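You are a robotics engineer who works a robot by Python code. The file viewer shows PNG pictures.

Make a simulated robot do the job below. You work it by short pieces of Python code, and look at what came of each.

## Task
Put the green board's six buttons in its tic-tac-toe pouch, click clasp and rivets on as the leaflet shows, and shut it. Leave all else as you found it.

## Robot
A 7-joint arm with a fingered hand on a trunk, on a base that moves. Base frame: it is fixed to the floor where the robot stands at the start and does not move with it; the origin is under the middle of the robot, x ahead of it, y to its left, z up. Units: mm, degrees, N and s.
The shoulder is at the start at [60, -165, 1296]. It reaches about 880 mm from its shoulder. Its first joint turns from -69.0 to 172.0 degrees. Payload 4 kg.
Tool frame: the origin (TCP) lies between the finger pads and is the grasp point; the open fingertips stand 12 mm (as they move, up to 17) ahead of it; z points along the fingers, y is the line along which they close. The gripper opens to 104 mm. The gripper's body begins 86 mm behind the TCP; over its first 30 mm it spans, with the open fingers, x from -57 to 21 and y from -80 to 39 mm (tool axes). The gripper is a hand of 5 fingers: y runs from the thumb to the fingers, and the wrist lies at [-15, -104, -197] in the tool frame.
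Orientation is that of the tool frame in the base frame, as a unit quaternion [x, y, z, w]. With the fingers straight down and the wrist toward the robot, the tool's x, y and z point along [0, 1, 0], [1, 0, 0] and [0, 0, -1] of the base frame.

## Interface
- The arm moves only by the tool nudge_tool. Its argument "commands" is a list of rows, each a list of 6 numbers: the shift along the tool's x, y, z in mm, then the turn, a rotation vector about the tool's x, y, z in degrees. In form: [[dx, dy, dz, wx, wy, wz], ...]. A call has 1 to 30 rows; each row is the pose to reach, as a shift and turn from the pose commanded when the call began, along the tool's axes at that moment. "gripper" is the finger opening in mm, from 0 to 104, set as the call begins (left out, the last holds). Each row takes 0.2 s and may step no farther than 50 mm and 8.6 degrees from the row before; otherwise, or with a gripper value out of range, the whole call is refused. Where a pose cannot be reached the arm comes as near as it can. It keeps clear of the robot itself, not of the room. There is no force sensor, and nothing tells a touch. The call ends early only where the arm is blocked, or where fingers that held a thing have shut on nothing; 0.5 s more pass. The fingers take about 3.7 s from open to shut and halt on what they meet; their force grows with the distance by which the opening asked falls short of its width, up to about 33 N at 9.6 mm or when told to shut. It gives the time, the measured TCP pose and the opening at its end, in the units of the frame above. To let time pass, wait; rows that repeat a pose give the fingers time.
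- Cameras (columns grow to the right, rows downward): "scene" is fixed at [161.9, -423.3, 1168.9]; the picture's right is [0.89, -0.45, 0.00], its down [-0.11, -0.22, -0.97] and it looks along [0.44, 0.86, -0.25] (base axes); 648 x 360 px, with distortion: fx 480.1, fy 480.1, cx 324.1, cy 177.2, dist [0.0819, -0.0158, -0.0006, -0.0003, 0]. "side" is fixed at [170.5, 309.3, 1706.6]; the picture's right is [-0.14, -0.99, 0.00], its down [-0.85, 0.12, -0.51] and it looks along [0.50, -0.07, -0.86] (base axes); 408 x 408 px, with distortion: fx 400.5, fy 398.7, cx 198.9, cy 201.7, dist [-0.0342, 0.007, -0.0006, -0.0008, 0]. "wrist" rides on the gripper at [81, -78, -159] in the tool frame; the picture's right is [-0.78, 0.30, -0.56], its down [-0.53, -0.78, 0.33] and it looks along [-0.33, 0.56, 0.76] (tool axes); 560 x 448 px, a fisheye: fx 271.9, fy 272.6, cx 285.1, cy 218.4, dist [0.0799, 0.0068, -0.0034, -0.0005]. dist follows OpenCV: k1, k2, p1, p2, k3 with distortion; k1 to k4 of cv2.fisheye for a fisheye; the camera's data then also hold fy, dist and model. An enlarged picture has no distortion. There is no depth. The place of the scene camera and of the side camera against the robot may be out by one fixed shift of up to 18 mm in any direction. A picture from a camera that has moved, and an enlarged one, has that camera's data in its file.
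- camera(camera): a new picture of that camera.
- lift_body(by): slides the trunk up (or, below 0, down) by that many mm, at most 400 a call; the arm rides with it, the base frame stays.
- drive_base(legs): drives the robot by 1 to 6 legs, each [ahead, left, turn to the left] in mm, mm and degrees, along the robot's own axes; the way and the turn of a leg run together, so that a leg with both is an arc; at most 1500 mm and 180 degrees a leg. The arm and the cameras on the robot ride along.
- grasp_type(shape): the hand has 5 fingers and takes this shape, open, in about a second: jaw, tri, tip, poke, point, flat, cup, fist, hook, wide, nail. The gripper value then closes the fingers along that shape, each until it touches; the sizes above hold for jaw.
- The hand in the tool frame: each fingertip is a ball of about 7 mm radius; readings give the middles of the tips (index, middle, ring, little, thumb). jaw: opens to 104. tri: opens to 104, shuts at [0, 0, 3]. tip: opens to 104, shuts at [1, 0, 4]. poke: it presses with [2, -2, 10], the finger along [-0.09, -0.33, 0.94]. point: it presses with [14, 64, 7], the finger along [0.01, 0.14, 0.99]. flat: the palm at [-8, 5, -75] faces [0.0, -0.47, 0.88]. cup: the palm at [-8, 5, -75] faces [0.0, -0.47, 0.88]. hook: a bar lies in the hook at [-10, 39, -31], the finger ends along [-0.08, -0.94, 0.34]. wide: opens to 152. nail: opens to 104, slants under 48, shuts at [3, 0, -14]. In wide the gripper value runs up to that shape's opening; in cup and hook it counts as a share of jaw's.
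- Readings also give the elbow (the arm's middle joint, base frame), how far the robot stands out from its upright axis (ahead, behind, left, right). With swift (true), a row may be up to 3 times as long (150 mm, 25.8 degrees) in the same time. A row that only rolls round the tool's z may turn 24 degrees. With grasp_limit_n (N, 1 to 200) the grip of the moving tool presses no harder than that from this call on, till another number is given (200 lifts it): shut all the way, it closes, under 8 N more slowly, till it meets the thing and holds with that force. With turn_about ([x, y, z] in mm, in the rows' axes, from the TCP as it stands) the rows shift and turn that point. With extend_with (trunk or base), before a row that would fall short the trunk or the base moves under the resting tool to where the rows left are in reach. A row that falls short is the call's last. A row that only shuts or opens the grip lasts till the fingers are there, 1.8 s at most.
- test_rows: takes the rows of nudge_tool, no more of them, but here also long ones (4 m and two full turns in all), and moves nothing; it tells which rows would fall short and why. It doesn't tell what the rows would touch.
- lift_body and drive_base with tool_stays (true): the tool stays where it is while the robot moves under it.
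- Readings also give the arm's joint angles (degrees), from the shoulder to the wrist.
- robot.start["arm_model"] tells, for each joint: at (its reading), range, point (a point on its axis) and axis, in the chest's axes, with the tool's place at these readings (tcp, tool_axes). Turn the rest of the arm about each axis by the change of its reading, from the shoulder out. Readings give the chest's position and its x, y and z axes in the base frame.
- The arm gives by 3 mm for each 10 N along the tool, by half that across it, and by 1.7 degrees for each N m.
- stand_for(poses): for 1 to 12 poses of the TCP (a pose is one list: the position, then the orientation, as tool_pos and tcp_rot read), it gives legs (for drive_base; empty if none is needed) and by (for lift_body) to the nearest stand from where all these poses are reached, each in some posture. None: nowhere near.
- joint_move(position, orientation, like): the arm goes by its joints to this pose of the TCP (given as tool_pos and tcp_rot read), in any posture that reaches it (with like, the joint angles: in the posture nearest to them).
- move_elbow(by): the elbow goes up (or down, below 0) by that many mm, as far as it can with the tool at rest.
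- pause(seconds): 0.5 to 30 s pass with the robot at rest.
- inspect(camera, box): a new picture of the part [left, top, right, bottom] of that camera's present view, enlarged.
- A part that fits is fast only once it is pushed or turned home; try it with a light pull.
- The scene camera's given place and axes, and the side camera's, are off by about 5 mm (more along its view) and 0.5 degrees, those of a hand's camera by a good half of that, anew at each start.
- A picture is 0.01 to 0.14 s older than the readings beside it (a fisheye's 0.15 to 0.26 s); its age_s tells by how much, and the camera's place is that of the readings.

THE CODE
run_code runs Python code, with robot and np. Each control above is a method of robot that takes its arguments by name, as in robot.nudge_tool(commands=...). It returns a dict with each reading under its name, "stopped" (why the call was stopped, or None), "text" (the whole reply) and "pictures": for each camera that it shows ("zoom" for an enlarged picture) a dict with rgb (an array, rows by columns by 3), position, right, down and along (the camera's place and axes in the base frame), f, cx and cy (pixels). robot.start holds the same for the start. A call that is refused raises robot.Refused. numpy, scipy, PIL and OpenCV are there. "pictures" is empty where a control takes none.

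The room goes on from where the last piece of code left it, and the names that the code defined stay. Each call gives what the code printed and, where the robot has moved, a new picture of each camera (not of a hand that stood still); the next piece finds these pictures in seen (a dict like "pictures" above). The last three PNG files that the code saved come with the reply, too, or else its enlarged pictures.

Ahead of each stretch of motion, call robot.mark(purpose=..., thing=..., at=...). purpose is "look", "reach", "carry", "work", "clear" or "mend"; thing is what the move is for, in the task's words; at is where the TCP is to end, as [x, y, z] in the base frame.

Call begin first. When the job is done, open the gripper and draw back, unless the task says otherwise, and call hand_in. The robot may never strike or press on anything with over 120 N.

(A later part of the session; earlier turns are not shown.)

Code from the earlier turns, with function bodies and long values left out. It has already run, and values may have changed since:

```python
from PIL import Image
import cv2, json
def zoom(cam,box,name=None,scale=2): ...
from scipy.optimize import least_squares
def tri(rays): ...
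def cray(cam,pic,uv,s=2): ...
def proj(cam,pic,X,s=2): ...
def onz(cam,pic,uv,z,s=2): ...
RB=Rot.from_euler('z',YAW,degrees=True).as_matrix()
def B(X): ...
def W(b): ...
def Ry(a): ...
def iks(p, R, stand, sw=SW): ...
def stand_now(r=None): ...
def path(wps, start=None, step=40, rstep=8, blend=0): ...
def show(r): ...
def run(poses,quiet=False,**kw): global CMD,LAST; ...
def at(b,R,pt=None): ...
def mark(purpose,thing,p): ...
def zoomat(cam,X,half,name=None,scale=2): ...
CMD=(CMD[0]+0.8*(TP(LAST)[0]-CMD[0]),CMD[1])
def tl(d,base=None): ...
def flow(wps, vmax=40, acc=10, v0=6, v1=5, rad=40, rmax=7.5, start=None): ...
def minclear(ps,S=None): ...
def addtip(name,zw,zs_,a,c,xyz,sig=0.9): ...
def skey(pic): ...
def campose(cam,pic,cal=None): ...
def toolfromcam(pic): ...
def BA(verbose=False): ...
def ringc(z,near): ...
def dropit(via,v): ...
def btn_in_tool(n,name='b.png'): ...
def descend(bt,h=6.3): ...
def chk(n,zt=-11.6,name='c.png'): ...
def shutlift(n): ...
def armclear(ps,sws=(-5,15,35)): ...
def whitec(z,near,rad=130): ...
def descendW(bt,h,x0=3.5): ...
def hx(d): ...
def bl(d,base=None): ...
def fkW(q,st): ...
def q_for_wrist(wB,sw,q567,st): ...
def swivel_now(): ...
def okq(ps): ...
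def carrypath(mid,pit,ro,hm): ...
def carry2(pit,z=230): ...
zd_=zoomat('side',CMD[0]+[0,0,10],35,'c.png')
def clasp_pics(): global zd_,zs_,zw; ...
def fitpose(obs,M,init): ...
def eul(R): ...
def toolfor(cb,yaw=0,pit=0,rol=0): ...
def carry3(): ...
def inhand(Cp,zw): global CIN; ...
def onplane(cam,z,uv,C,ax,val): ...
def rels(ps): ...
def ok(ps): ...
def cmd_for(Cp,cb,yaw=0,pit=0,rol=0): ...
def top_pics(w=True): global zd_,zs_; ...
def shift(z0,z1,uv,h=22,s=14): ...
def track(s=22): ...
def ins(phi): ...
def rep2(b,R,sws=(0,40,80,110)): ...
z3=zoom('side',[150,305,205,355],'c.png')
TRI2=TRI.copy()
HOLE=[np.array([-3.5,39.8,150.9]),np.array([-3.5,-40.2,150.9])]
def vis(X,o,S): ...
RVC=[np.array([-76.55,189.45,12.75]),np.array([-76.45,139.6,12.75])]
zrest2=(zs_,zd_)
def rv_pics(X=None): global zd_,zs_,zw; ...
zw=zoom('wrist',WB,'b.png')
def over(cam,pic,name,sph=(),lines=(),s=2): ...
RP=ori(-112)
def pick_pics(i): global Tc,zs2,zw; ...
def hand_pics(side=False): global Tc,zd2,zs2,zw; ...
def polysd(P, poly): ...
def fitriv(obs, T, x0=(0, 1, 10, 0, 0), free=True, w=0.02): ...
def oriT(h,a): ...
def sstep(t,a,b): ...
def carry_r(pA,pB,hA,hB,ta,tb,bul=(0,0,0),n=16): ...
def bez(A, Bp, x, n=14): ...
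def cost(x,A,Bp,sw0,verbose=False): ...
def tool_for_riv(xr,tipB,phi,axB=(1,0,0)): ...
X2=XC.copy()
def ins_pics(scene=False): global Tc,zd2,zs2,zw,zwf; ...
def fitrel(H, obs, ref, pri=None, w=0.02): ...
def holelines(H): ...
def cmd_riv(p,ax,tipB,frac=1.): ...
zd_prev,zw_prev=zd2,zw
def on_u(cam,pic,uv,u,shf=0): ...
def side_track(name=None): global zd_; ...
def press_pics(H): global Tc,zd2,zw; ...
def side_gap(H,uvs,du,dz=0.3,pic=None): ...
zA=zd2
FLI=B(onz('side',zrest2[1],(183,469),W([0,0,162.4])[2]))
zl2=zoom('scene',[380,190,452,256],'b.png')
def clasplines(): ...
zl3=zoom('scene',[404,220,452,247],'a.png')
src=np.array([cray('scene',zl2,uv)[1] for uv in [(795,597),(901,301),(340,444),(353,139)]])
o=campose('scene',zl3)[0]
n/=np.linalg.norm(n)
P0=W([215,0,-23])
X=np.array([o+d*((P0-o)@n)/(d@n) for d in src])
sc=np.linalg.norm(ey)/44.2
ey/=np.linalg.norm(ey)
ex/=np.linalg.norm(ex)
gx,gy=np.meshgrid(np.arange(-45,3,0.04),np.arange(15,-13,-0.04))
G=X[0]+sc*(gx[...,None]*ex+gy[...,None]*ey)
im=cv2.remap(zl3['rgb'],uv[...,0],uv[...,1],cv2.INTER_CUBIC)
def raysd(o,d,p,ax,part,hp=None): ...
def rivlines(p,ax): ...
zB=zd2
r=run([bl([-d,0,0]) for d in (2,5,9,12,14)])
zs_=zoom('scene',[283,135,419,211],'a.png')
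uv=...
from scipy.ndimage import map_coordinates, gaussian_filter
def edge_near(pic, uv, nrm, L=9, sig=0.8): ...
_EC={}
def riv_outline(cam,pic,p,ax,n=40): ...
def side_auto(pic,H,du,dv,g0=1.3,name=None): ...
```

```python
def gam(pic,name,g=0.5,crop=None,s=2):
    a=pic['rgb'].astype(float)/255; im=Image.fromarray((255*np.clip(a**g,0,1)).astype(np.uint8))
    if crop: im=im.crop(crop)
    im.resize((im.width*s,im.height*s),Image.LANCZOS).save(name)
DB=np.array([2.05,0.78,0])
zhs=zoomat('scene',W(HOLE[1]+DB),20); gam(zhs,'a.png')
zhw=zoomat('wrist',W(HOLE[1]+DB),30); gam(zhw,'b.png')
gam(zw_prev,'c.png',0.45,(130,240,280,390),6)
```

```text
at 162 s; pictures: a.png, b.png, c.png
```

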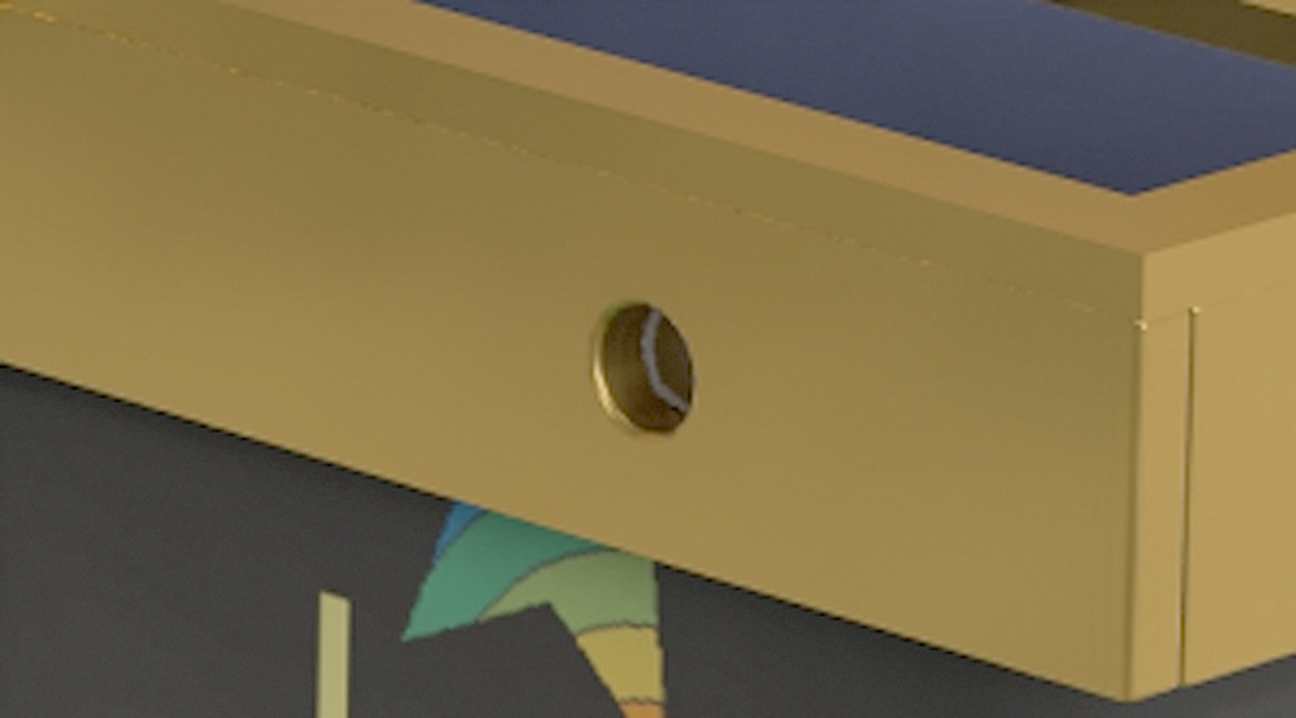

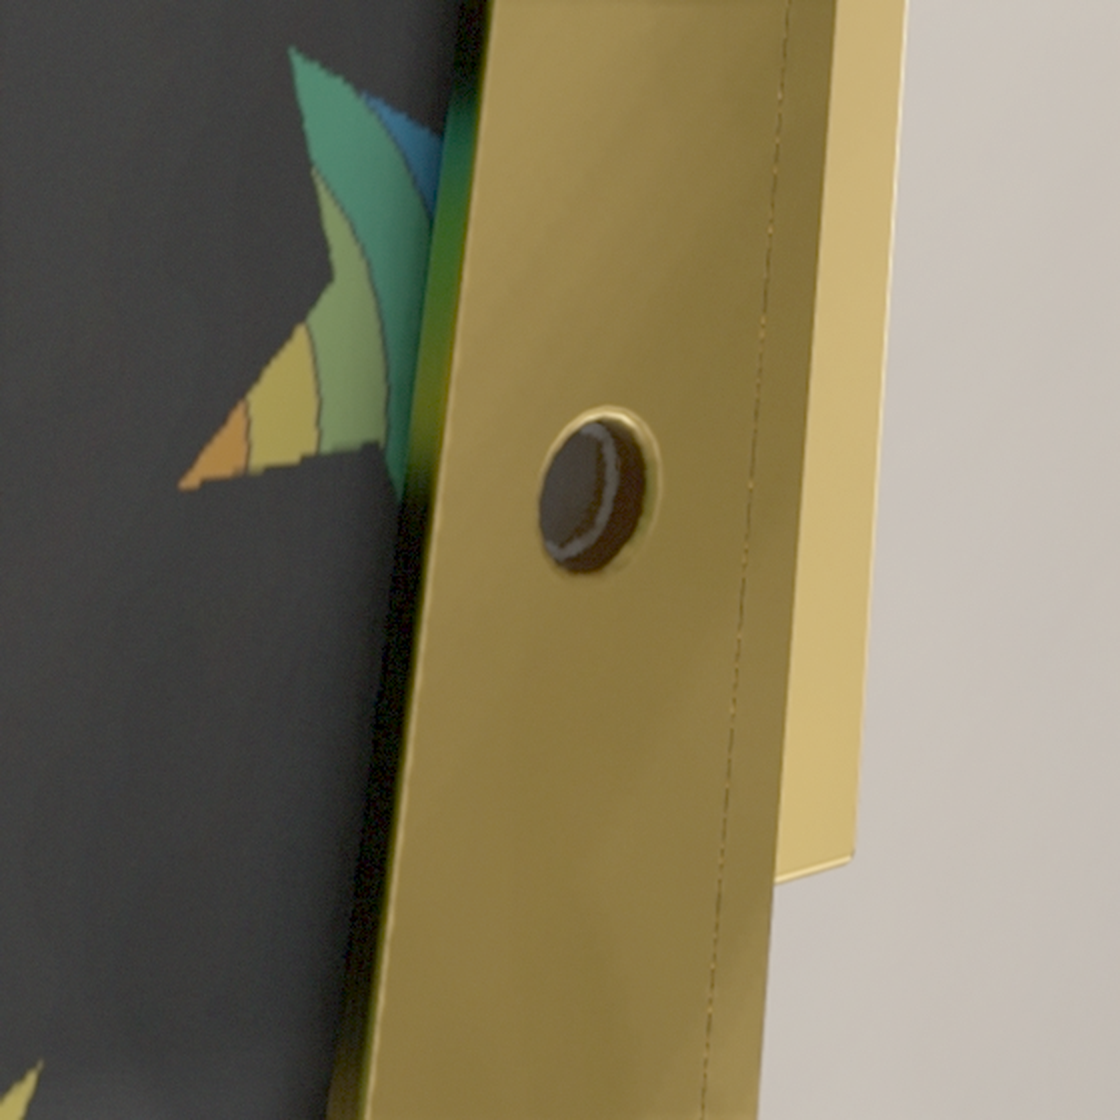

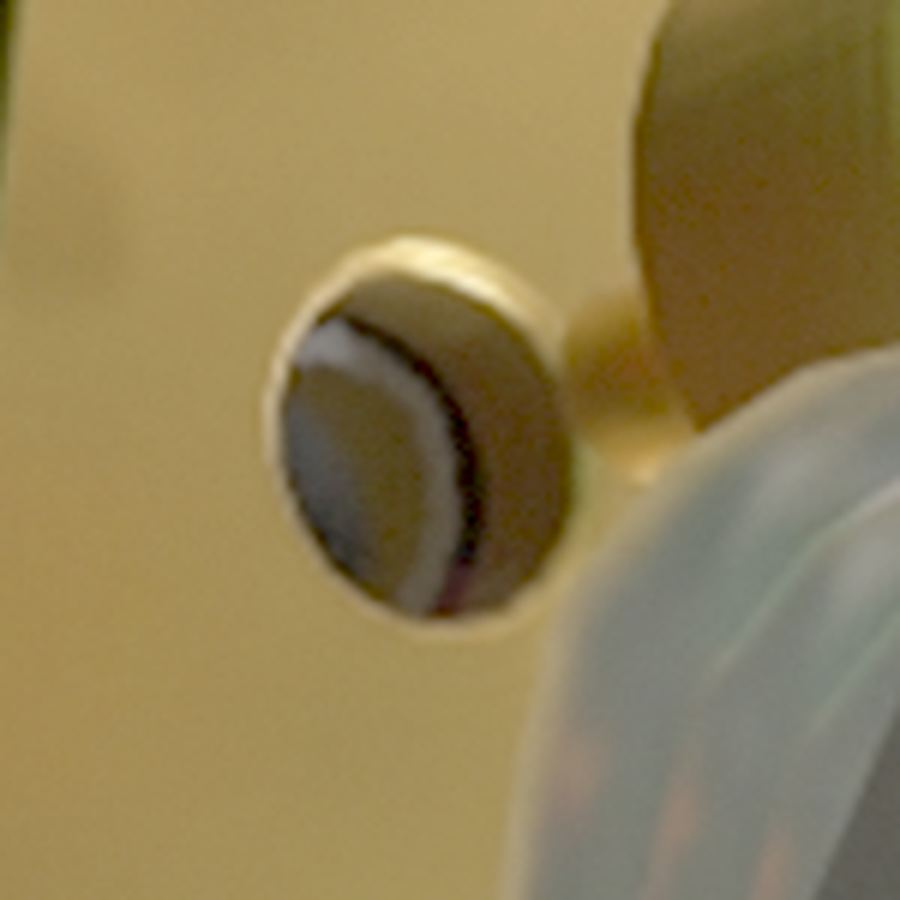

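```python
def circfit(obs,x0,fixu=None):
    def f(x):
        u=x[0] if fixu is None else fixu
        return [np.linalg.norm((on_u(c,z,uv,u,s_)-np.r_[u,x[1:3]])[1:])-x[3] for c,z,s_,uvs in obs for uv in uvs]+[1e-3*(x[0]-x0[0])]
    s=least_squares(f,x0); print(s.x,s.fun.round(2)); return s.x
H2=HOLE[1]+DB
cs=circfit([('scene',zhs,0,[(589,355),(598,318),(635,297),(675,318),(695,380),(683,425),(655,439),(612,415)])],np.r_[H2,3.15],H2[0])
cw=circfit([('wrist',zhw,0,[(537,500),(555,437),(607,404),(650,428),(662,475),(640,545),(588,578),(548,553)])],np.r_[H2,3.15],H2[0])
shw=RB@(cs[:3]-cw[:3])
ce=circfit([('scene',zhs,0,[(663,314),(655,345),(658,373),(670,393),(688,404)]),('wrist',zhw,shw,[(583,434),(600,447),(605,475),(600,508),(585,535),(565,548),(548,543)])],np.r_[cs[:3]+[3,0,0],2.3]); print('eyelet - hole',ce[:3]-cs[:3])
# rivet height from wrist + side
s_,q=shift(zrest2[1],zd_,(183,469),14,22); uvF=np.array([183,469])+s_
pr,ar,sh=fitrel(HOLE[0],[('wrist',zw,'h',[(247,635),(258,565),(262,705),(310,762),(362,781),(400,777),(350,503),(425,482)]),
 ('side',zd2,'h',[tuple(edge_near(zd2,a,b,7)[0]) for a,b in zip(*riv_outline('side',zd2,W([-1.47-1.27,40.46,150.9]),RB[:,0],16))])],dict(wrist=(zw,(590,126),np.array([-3.5,69.8,162.4])),side=(zd_,uvF,FLI)),pri=np.r_[HOLE[0]+[-1,0,0],0,0])
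over('wrist',zw,'b.png',(),[L-sh['wrist'] for L in rivlines(pr,ar)+clasplines()[:2]]); print(on_u('wrist',zhw,(800,500),H2[0],shw),on_u('wrist',zhw,(440,500),H2[0],shw),on_u('wrist',zw,(575,380),-3.5,sh['wrist']),on_u('wrist',zw,(204,500),-3.5,sh['wrist']))
```

```text
[ -1.45 -39.52 150.69   3.34] [ 0.04  0.01 -0.04  0.05 -0.07  0.05  0.02 -0.07  0.  ]
[ -1.45 -38.76 151.32   3.47] [-0.    0.11 -0.09 -0.04  0.06  0.03 -0.04 -0.04  0.  ]
[  1.46 -39.86 150.56   2.27] [ 0.28  0.01  0.05  0.   -0.1  -0.09 -0.04 -0.17 -0.1   0.04  0.12 -0.   -0.  ]
eyelet - hole [ 2.91 -0.33 -0.13]
wrist cam shift [-0.24 -0.54  0.74]
side cam shift [-1.82 -0.87 -0.55]
res [-0.05  0.23 -0.05 -0.09 -0.07  0.    0.05 -0.05  0.05 -0.    0.04 -0.02 -0.03 -0.01  0.    0.   -0.03  0.02 -0.01 -0.   -0.    0.03  0.01  0.04]
underside-hole [-1.19 -0.09 -0.3 ] tip-hole [ 9.21 -0.13 -0.49] tilt left/up deg [-0.22 -1.03]
in tool [  1.74 -19.58  22.31] [ 3.23 -5.42]
[ -1.45 -40.64 162.54] [ -1.45 -39.43 141.92] [ -3.5   55.82 162.65] [ -3.5   45.23 141.82]
at 162 s; pictures: b.png
```

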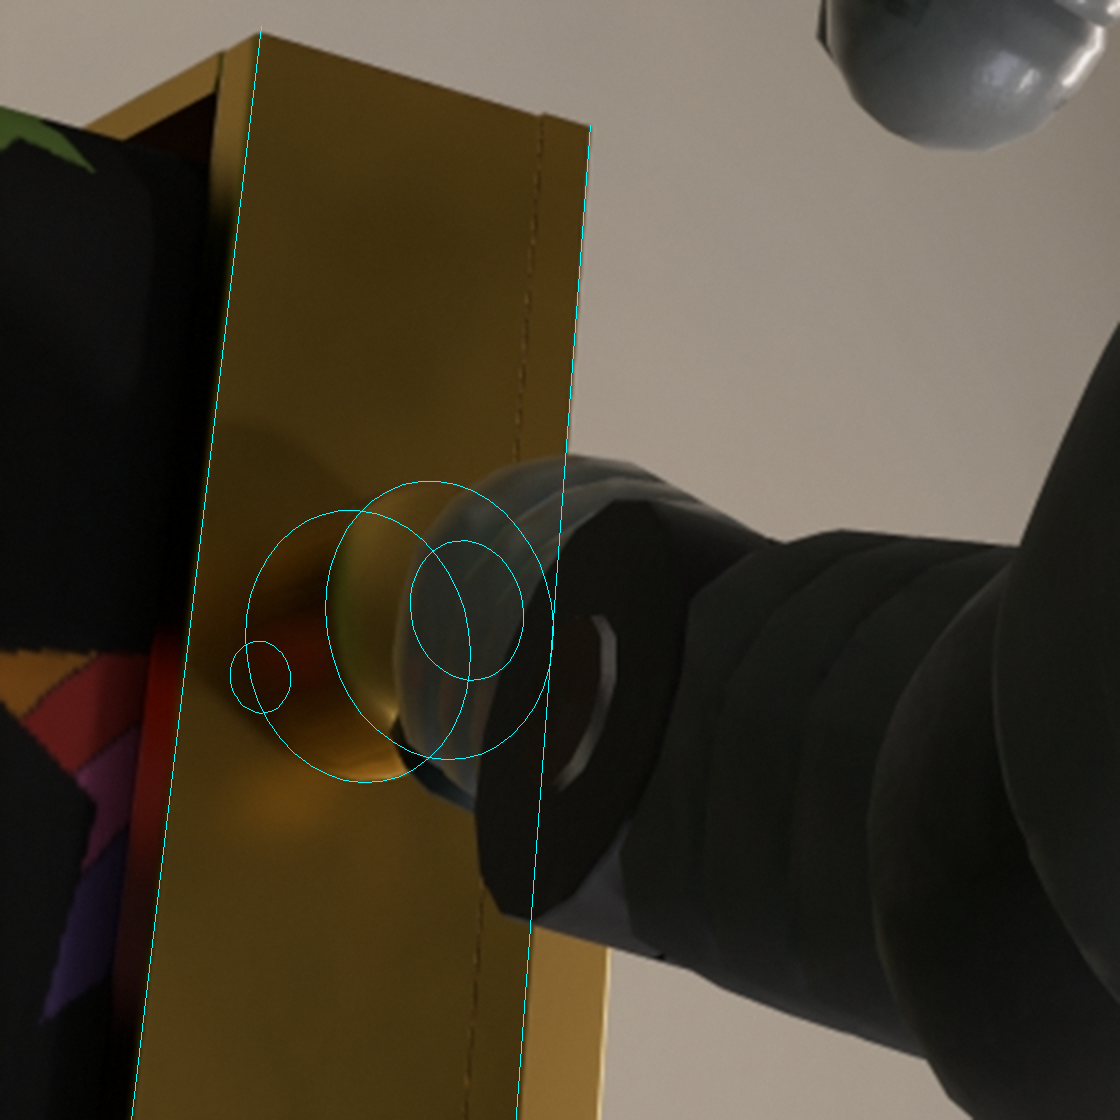

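```python
for us,uw in [((402,640),(290,46)),((549,603),(332,280)),((580,634),(304,324)),((657,626),(318,454))]:
    o,d=cray('wrist',zhw,uw); X,e=tri([cray('scene',zhs,us),(o+shw,d)]); print(B(X)-cs[:3],e)
zp_=zoom('scene',[330,175,402,215]); gam(zp_,'a.png',0.6)
# leaflet: rectified corner with the pouch's rim
gx,gy=np.meshgrid(np.arange(-30,3,0.05),np.arange(47,-3,-0.05)); o=campose('scene',zl2)[0]; Xc=np.array([o+d*((P0-o)@n)/(d@n) for d in src]); G=Xc[0]+sc*(gx[...,None]*ex+gy[...,None]*ey)
zl4=zoom('scene',[405,207,471,244]); uv=proj('scene',zl4,G.reshape(-1,3),1).reshape(gx.shape+(2,)).astype(np.float32)
Image.fromarray(cv2.remap(zl4['rgb'],uv[...,0],uv[...,1],cv2.INTER_CUBIC)).save('b.png')
```

```text
[  3.55  18.21 -18.24] [0.1, 0.1]
[  3.42   8.6  -14.2 ] [0.2, 0.2]
[  3.64   6.83 -15.31] [0.1, 0.1]
[  3.42   1.75 -13.71] [0.1, 0.1]
at 162 s; pictures: a.png, b.png
```

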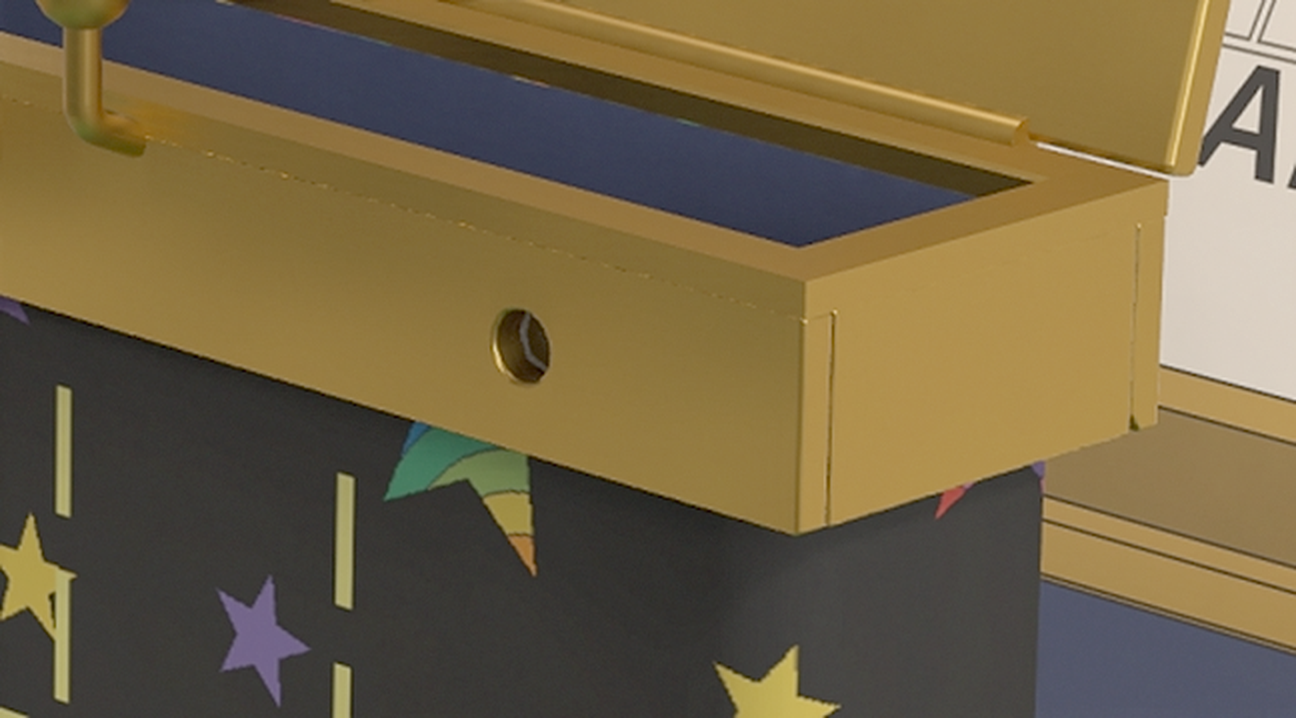

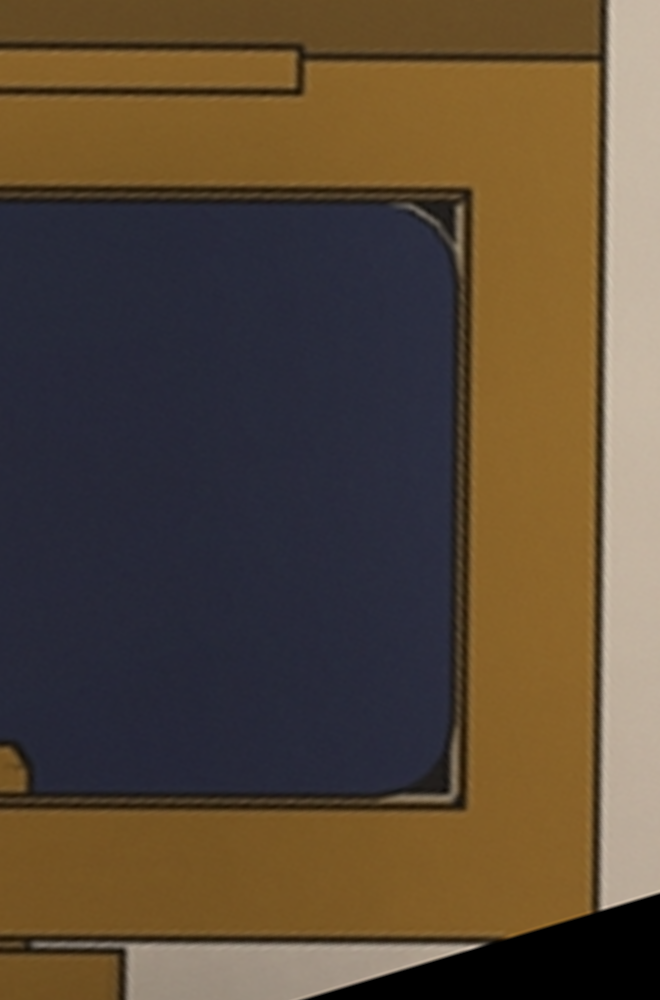

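```python
OFFI=np.array([1.0,-1.1,0.3]); zC=zd2
g=at(np.array([-1.47,40.5,150.6])+OFFI,ins(75),[0.5,1.5,12.0])
ps=flow([bl([-12,0,0],g),g],vmax=9,acc=3,v0=3,v1=2,rad=5,rmax=4); print(len(ps))
mark('reach','first rivet (light pull check)',g[0]); r=run(ps); print(r['fingertips']); ins_pics(); side_track()
```

```text
6
t 163.4 stopped None tcpB [-14.39  38.85 152.22] err [-1.92  1.03  1.22] roterrB [-0.14 -0.1  -0.12] grip 21.9
  q [-16.7, 48.3, -42.1, 97.4, 60.0, 52.9, -105.7] elbowB [-331. -276.  347.] chest z 1406.6
  idx [ 8.1 18.1  4.6] thumb [  0.3 -18.1   3.3] B: [ -9.74  58.41 149.03] [-11.12  21.42 147.29]
[[8.1, 18.1, 4.6], [-8.7, 16.7, 4.1], [-24.7, -7.3, -55.6], [-36.4, -7.8, -62.2], [0.3, -18.1, 3.3]]
tool cam [-13.56  37.85 151.16] CMD [-12.47  37.82 150.99]
FLi [2.04 0.76] 0.99 | FRi [2.11 0.81] 0.99 | ball [2.17 0.7 ] 0.96 | pouch [-1.75 -0.75] 0.37 |
at 163 s; pictures: scene, wrist, side, b.png, c.png
```

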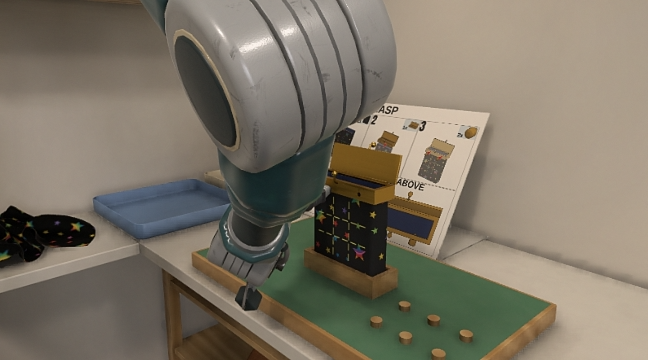

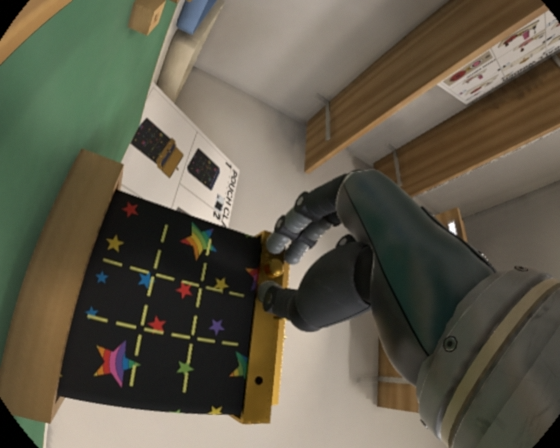

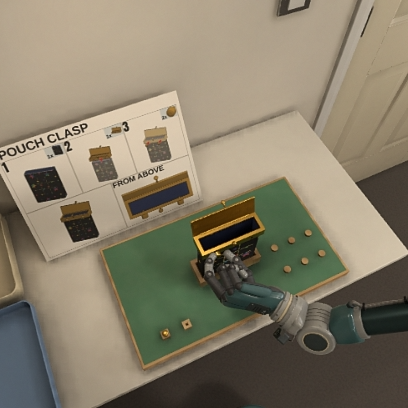

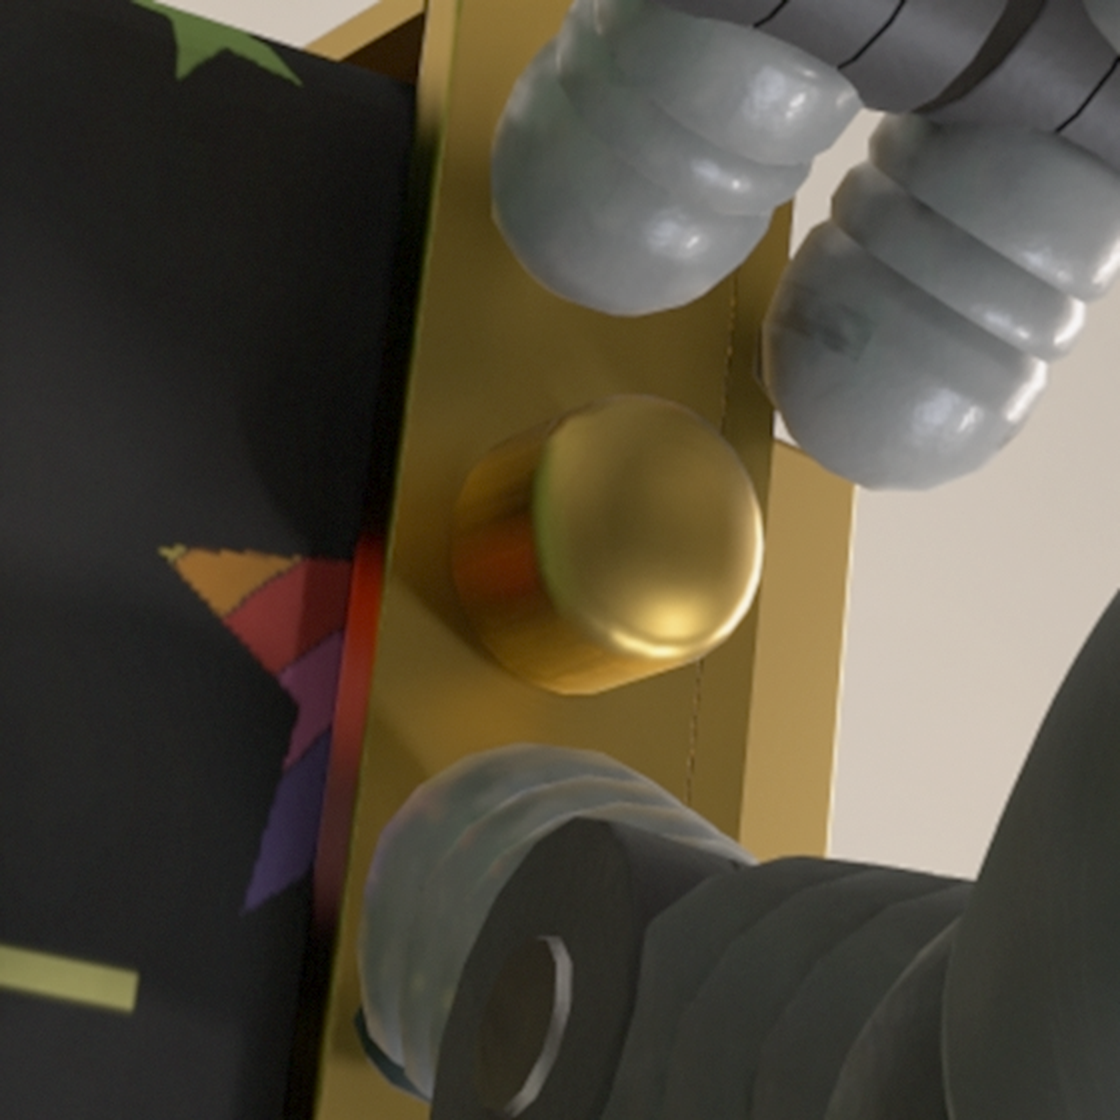

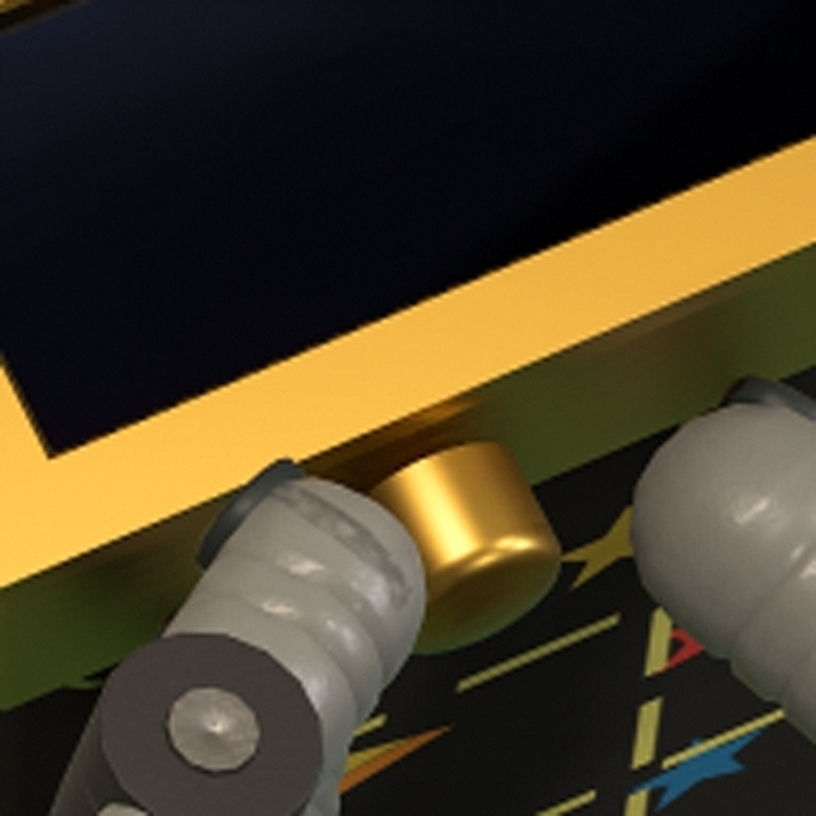

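```python
def about_v(T,ang,piv):
    D=RB@Ry(ang)@RB.T; c=W(piv); return (c+D@(T[0]-c),D@T[1])
G1=CMD; pull=[about_v(G1,-a,[2.5,0,0]) for a in (0.4,1.1,1.9,2.7,3.4,3.9)]
mark('work','first rivet (light pull check)',pull[-1][0])
r=run([G1],gripper=0,grasp_limit_n=6); print(r['fingertips']); ins_pics(); zwP=zw; side_track()
r=run(pull); print(r['fingertips']); ins_pics()
def side_track(name=None,s=60):
    global zd_
    zd_=zoom('side',[185,200,275,290],name); out=[]
    for k,uv,z in [('FLi',(183,469),162.4),('FRi',(690,259),162.4),('ball',(452,398),174.3),('holder',(690,520),30)]:
        s_,q=shift(zrest2[1],zd_,uv,16,s); dd=(B(onz('side',zd_,np.array(uv)+s_,W([0,0,z])[2]))-B(onz('side',zd_,uv,W([0,0,z])[2])))[:2]; out.append(dd); print(k,dd,round(float(q),2),end=' | ')
    print(); return out
side_track('a.png')
for k,uv in dict(star=(200,580),head=(735,450),hl=(680,610)).items(): print(k,shift(zwP,zw,uv,30,60))
```

```text
t 165.0 stopped None tcpB [-14.4   39.16 152.12] err [-1.93  1.34  1.12] roterrB [-0.14 -0.1  -0.12] grip 7.0
  q [-16.7, 48.3, -42.1, 97.4, 59.9, 52.9, -105.7] elbowB [-331. -276.  347.] chest z 1406.6
  idx [9.  9.7 4.4] thumb [ -0.4 -11.    2.8] B: [ -9.96  50.84 145.91] [-11.62  28.42 149.69]
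[[9.0, 9.7, 4.4], [-8.8, 9.4, 4.1], [-25.2, -7.5, -61.1], [-36.4, -6.7, -67.4], [-0.4, -11.0, 2.8]]
tool cam [-13.55  38.26 151.11] CMD [-12.47  37.82 150.99]
FLi [1.93 0.51] 0.99 | FRi [2.14 0.52] 0.99 | ball [2.13 0.43] 0.96 | pouch [-0.21 -3.66] 0.2 | 
t 166.7 stopped None tcpB [-22.2   38.88 149.52] err [ 0.5   1.06 -0.11] roterrB [-0.11  0.07 -0.04] grip 6.5
  q [-15.7, 47.1, -44.5, 94.4, 56.8, 57.7, -105.9] elbowB [-330. -273.  342.] chest z 1406.7
  idx [8.1 7.3 2.8] thumb [-0.9 -7.2  1.2] B: [-19.01  48.02 143.76] [-20.94  31.69 148.62]
[[8.1, 7.3, 2.8], [-9.0, 7.8, 4.8], [-24.6, -5.9, -62.1], [-35.8, -5.8, -67.4], [-0.9, -7.2, 1.2]]
tool cam [-23.94  38.04 149.05] CMD [-22.71  37.82 149.63]
FLi [-2.87  0.24] 0.99 | FRi [-2.58  0.24] 0.99 | ball [-3.32  0.33] 0.94 | holder [2.03 0.68] 0.97 | 
star (array([-50.87,  35.2 ]), np.float32(0.9978484))
head (array([-11.14,   3.02]), np.float32(0.78227246))
hl (array([60.  , -3.58]), np.float32(0.63219357))
at 167 s; pictures: scene, wrist, side, b.png, c.png, a.png
```

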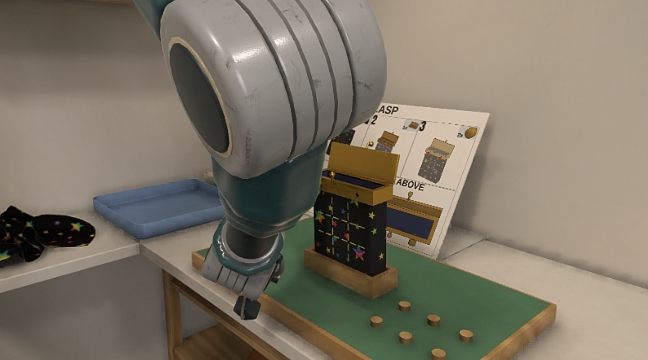

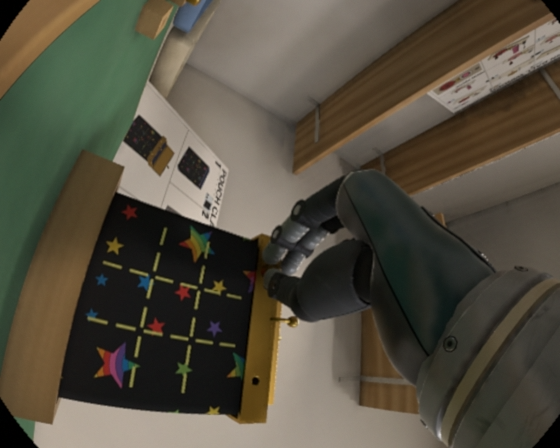

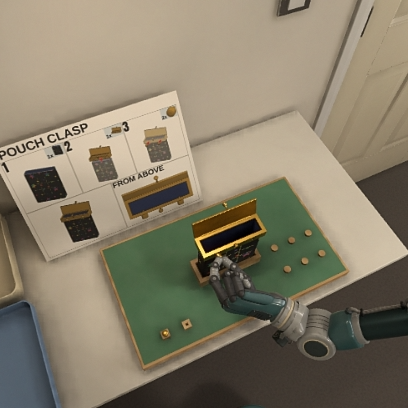

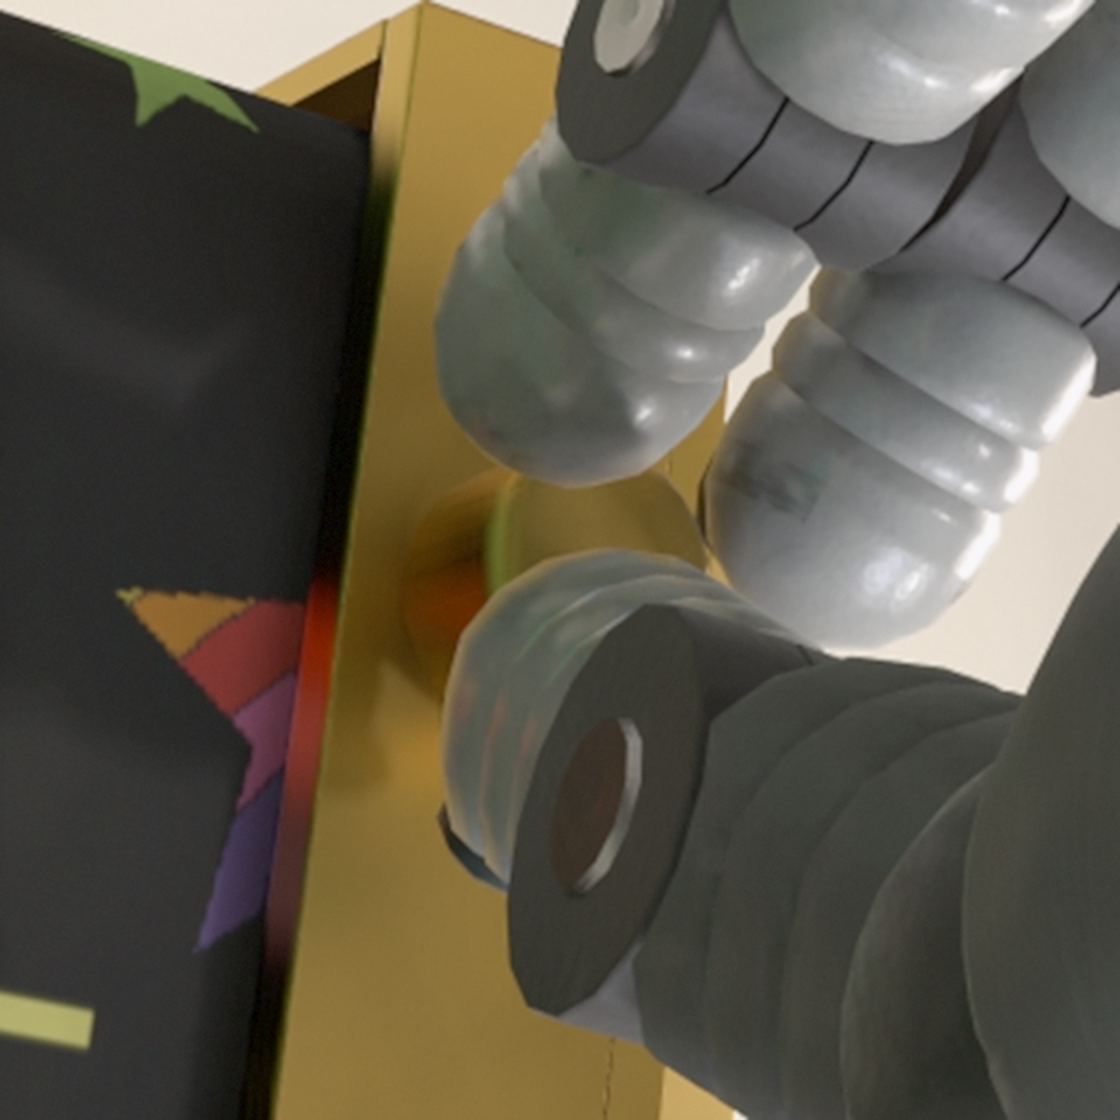

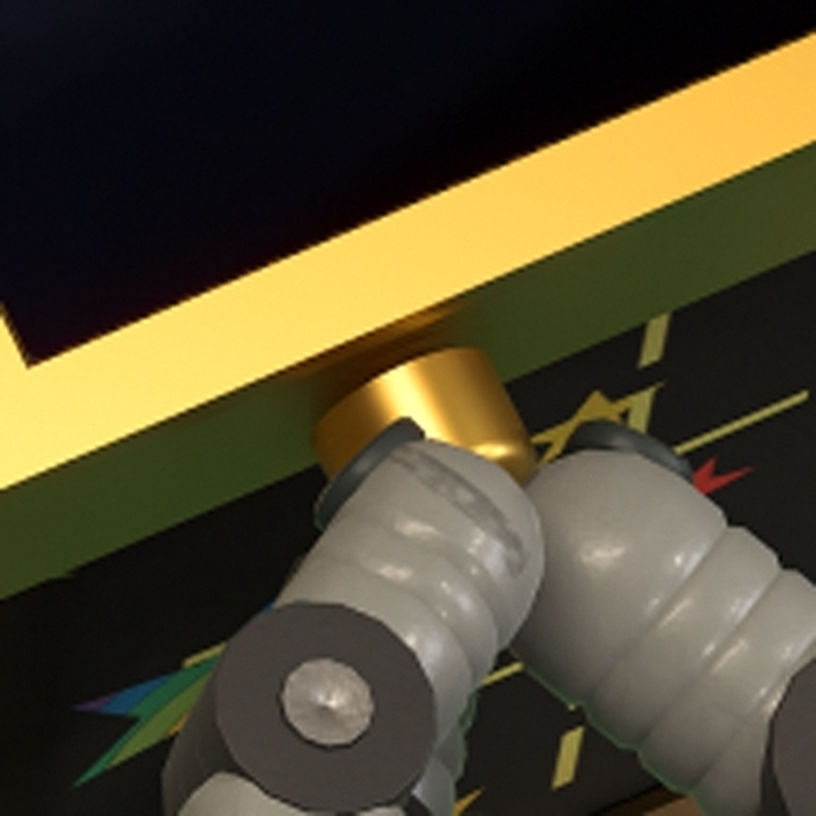

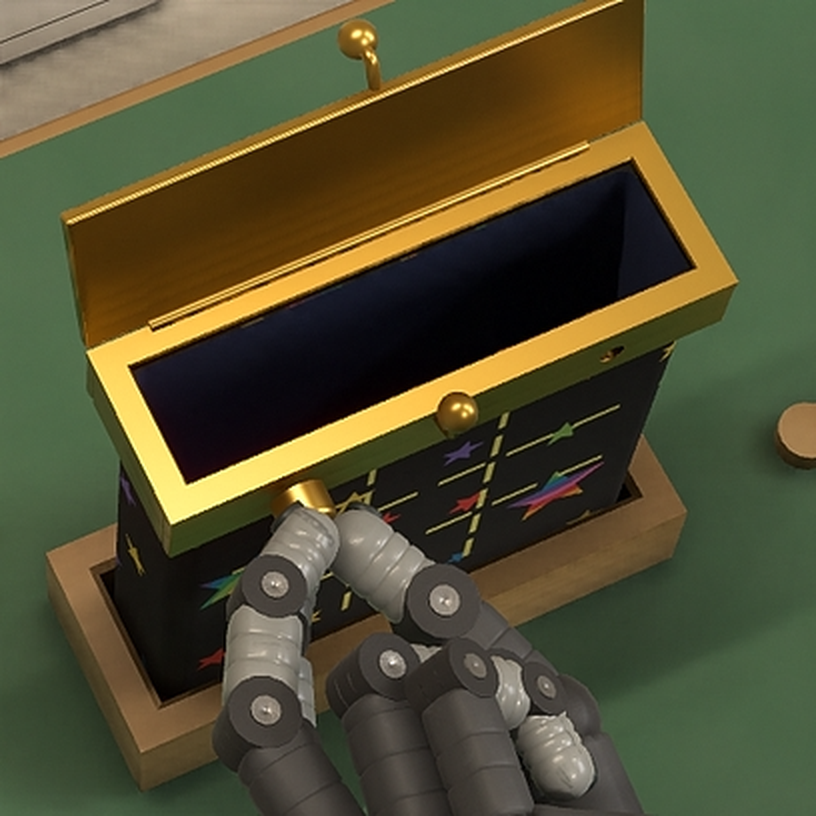

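```python
z3b=zoom('side',[150,305,205,355]); s_,q=shift(z3,z3b,(238,470),40,30); dd=B(onz('side',z3b,np.array([238,470])+s_,W([0,0,20])[2]))-B(onz('side',z3b,(238,470),W([0,0,20])[2])); print(dd,q)
RVC0=[x.copy() for x in RVC]; RVC[0]=RVC0[0]+dd
OFFP=np.array([1.3,-1.0,0.0])
gp=at(RVC[0]+[0,0,10.2]+OFFP,RP,[0.2,1.3,0]); ab=bl([0,0,45],gp); ret=bl([-12,0,0])
wp=([ab]+bez(ab,ret,X2,14))[::-1]
ps=flow(wp+[bl([0,0,8],gp)],rad=20,rmax=8.0,v1=8)+path([gp+(3,)],start=bl([0,0,8],gp))
print(len(ps),{k:v for k,v in minclear(ps[4:-6],TRI2).items() if v<70},armclear(ps,(50,75,100)),ok(ps[:30]),ok(ps[1::2]))
for sw in (70,98): print(' '.join('%d/%d'%tuple(iks(p,R,stand_now(),np.radians([sw]))[0][0][0][4:6]) for p,R in ps))
print([round(np.linalg.norm(r[3:])) for r in rels(ps)])
```

```text
[3.11 0.83 0.  ] 0.926849
30 {'pouch': 48.5, 'rv1': 39.6, 'rv2': 46.6, 'clasp': 44.5, 'lid': 57.0, 'ball': 54.0, 'lball': 61.5} {'pouch': 113, 'holder': 180, 'rv1': 165, 'rv2': 182, 'rest': 166, 'clasp': 108, 'lid': 111, 'ball': 108, 'lball': 119, 'leaf': 296, 'table': 72} True True
30/45 25/45 15/43 1/42 -12/41 -25/41 -37/41 -48/41 -58/43 -67/45 -74/48 -80/52 -85/56 -89/61 -91/67 -93/72 -95/78 -97/83 -99/89 -101/94 -103/98 -106/102 -110/106 -115/108 -118/108 -119/106 -119/105 -120/105 -120/104 -120/104
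60/61 56/59 49/55 39/49 28/44 18/39 7/35 -4/31 -16/28 -30/27 -44/27 -56/29 -65/33 -71/37 -75/43 -78/48 -80/54 -81/60 -82/66 -84/72 -85/77 -87/82 -89/87 -92/91 -94/92 -95/91 -95/90 -96/90 -96/90 -96/90
[0, 2, 7, 14, 22, 30, 38, 46, 54, 62, 70, 78, 86, 94, 101, 109, 117, 125, 133, 141, 149, 157, 164, 172, 175, 175, 175, 175, 175, 175]
at 167 s; pictures: scene, wrist, side, 523_zoom.png
```

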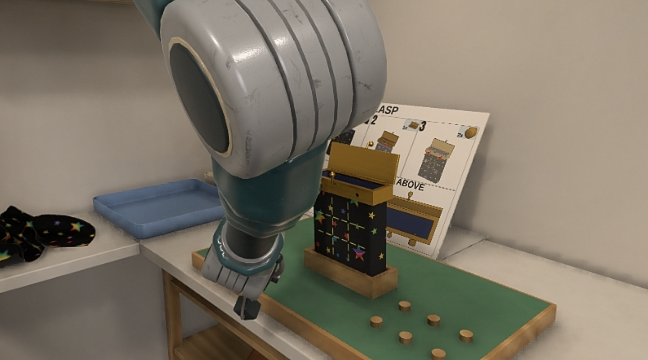

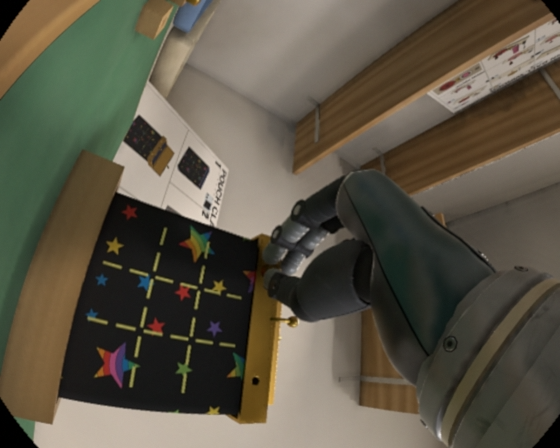

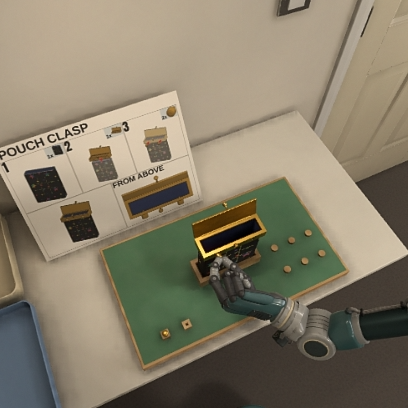

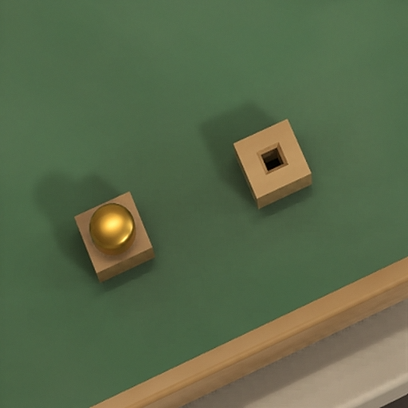

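```python
mark('reach','second rivet',gp[0])
r=run(ps,gripper=26); print(r['fingertips'],swivel_now()); pick_pics(0); side_track()
zs_=zoom('scene',[283,135,419,211],'c.png')
```

```text
t 173.2 stopped None tcpB [-72.06 192.63  22.52] err [-0.22  2.07 -0.43] roterrB [0.04 0.11 0.01] grip 25.8
  q [64.5, 8.4, -118.6, 65.3, -91.0, 86.7, 16.4] elbowB [-73.  46. 426.] chest z 1406.1
  idx [ 8.9 20.1  4.8] thumb [ -0.5 -20.9   2.4] B: [-71.34 170.66  17.7 ] [-64.7  212.2   20.11]
[[8.9, 20.1, 4.8], [-8.4, 20.1, 4.3], [-25.1, -6.3, -56.4], [-37.4, -7.6, -62.0], [-0.5, -20.9, 2.4]] 104.0
tool cam [-73.05 192.94  22.67] CMD [-71.84 190.56  22.95] rivet in tool [0.66 2.62 9.92]
FLi [-12.22  -5.1 ] 0.64 | FRi [-6.65 -6.46] 0.77 | ball [-7.86 12.7 ] 0.57 | holder [-3.39  6.22] 0.78 |
at 173 s; pictures: scene, wrist, side, a.png, b.png, c.png
```

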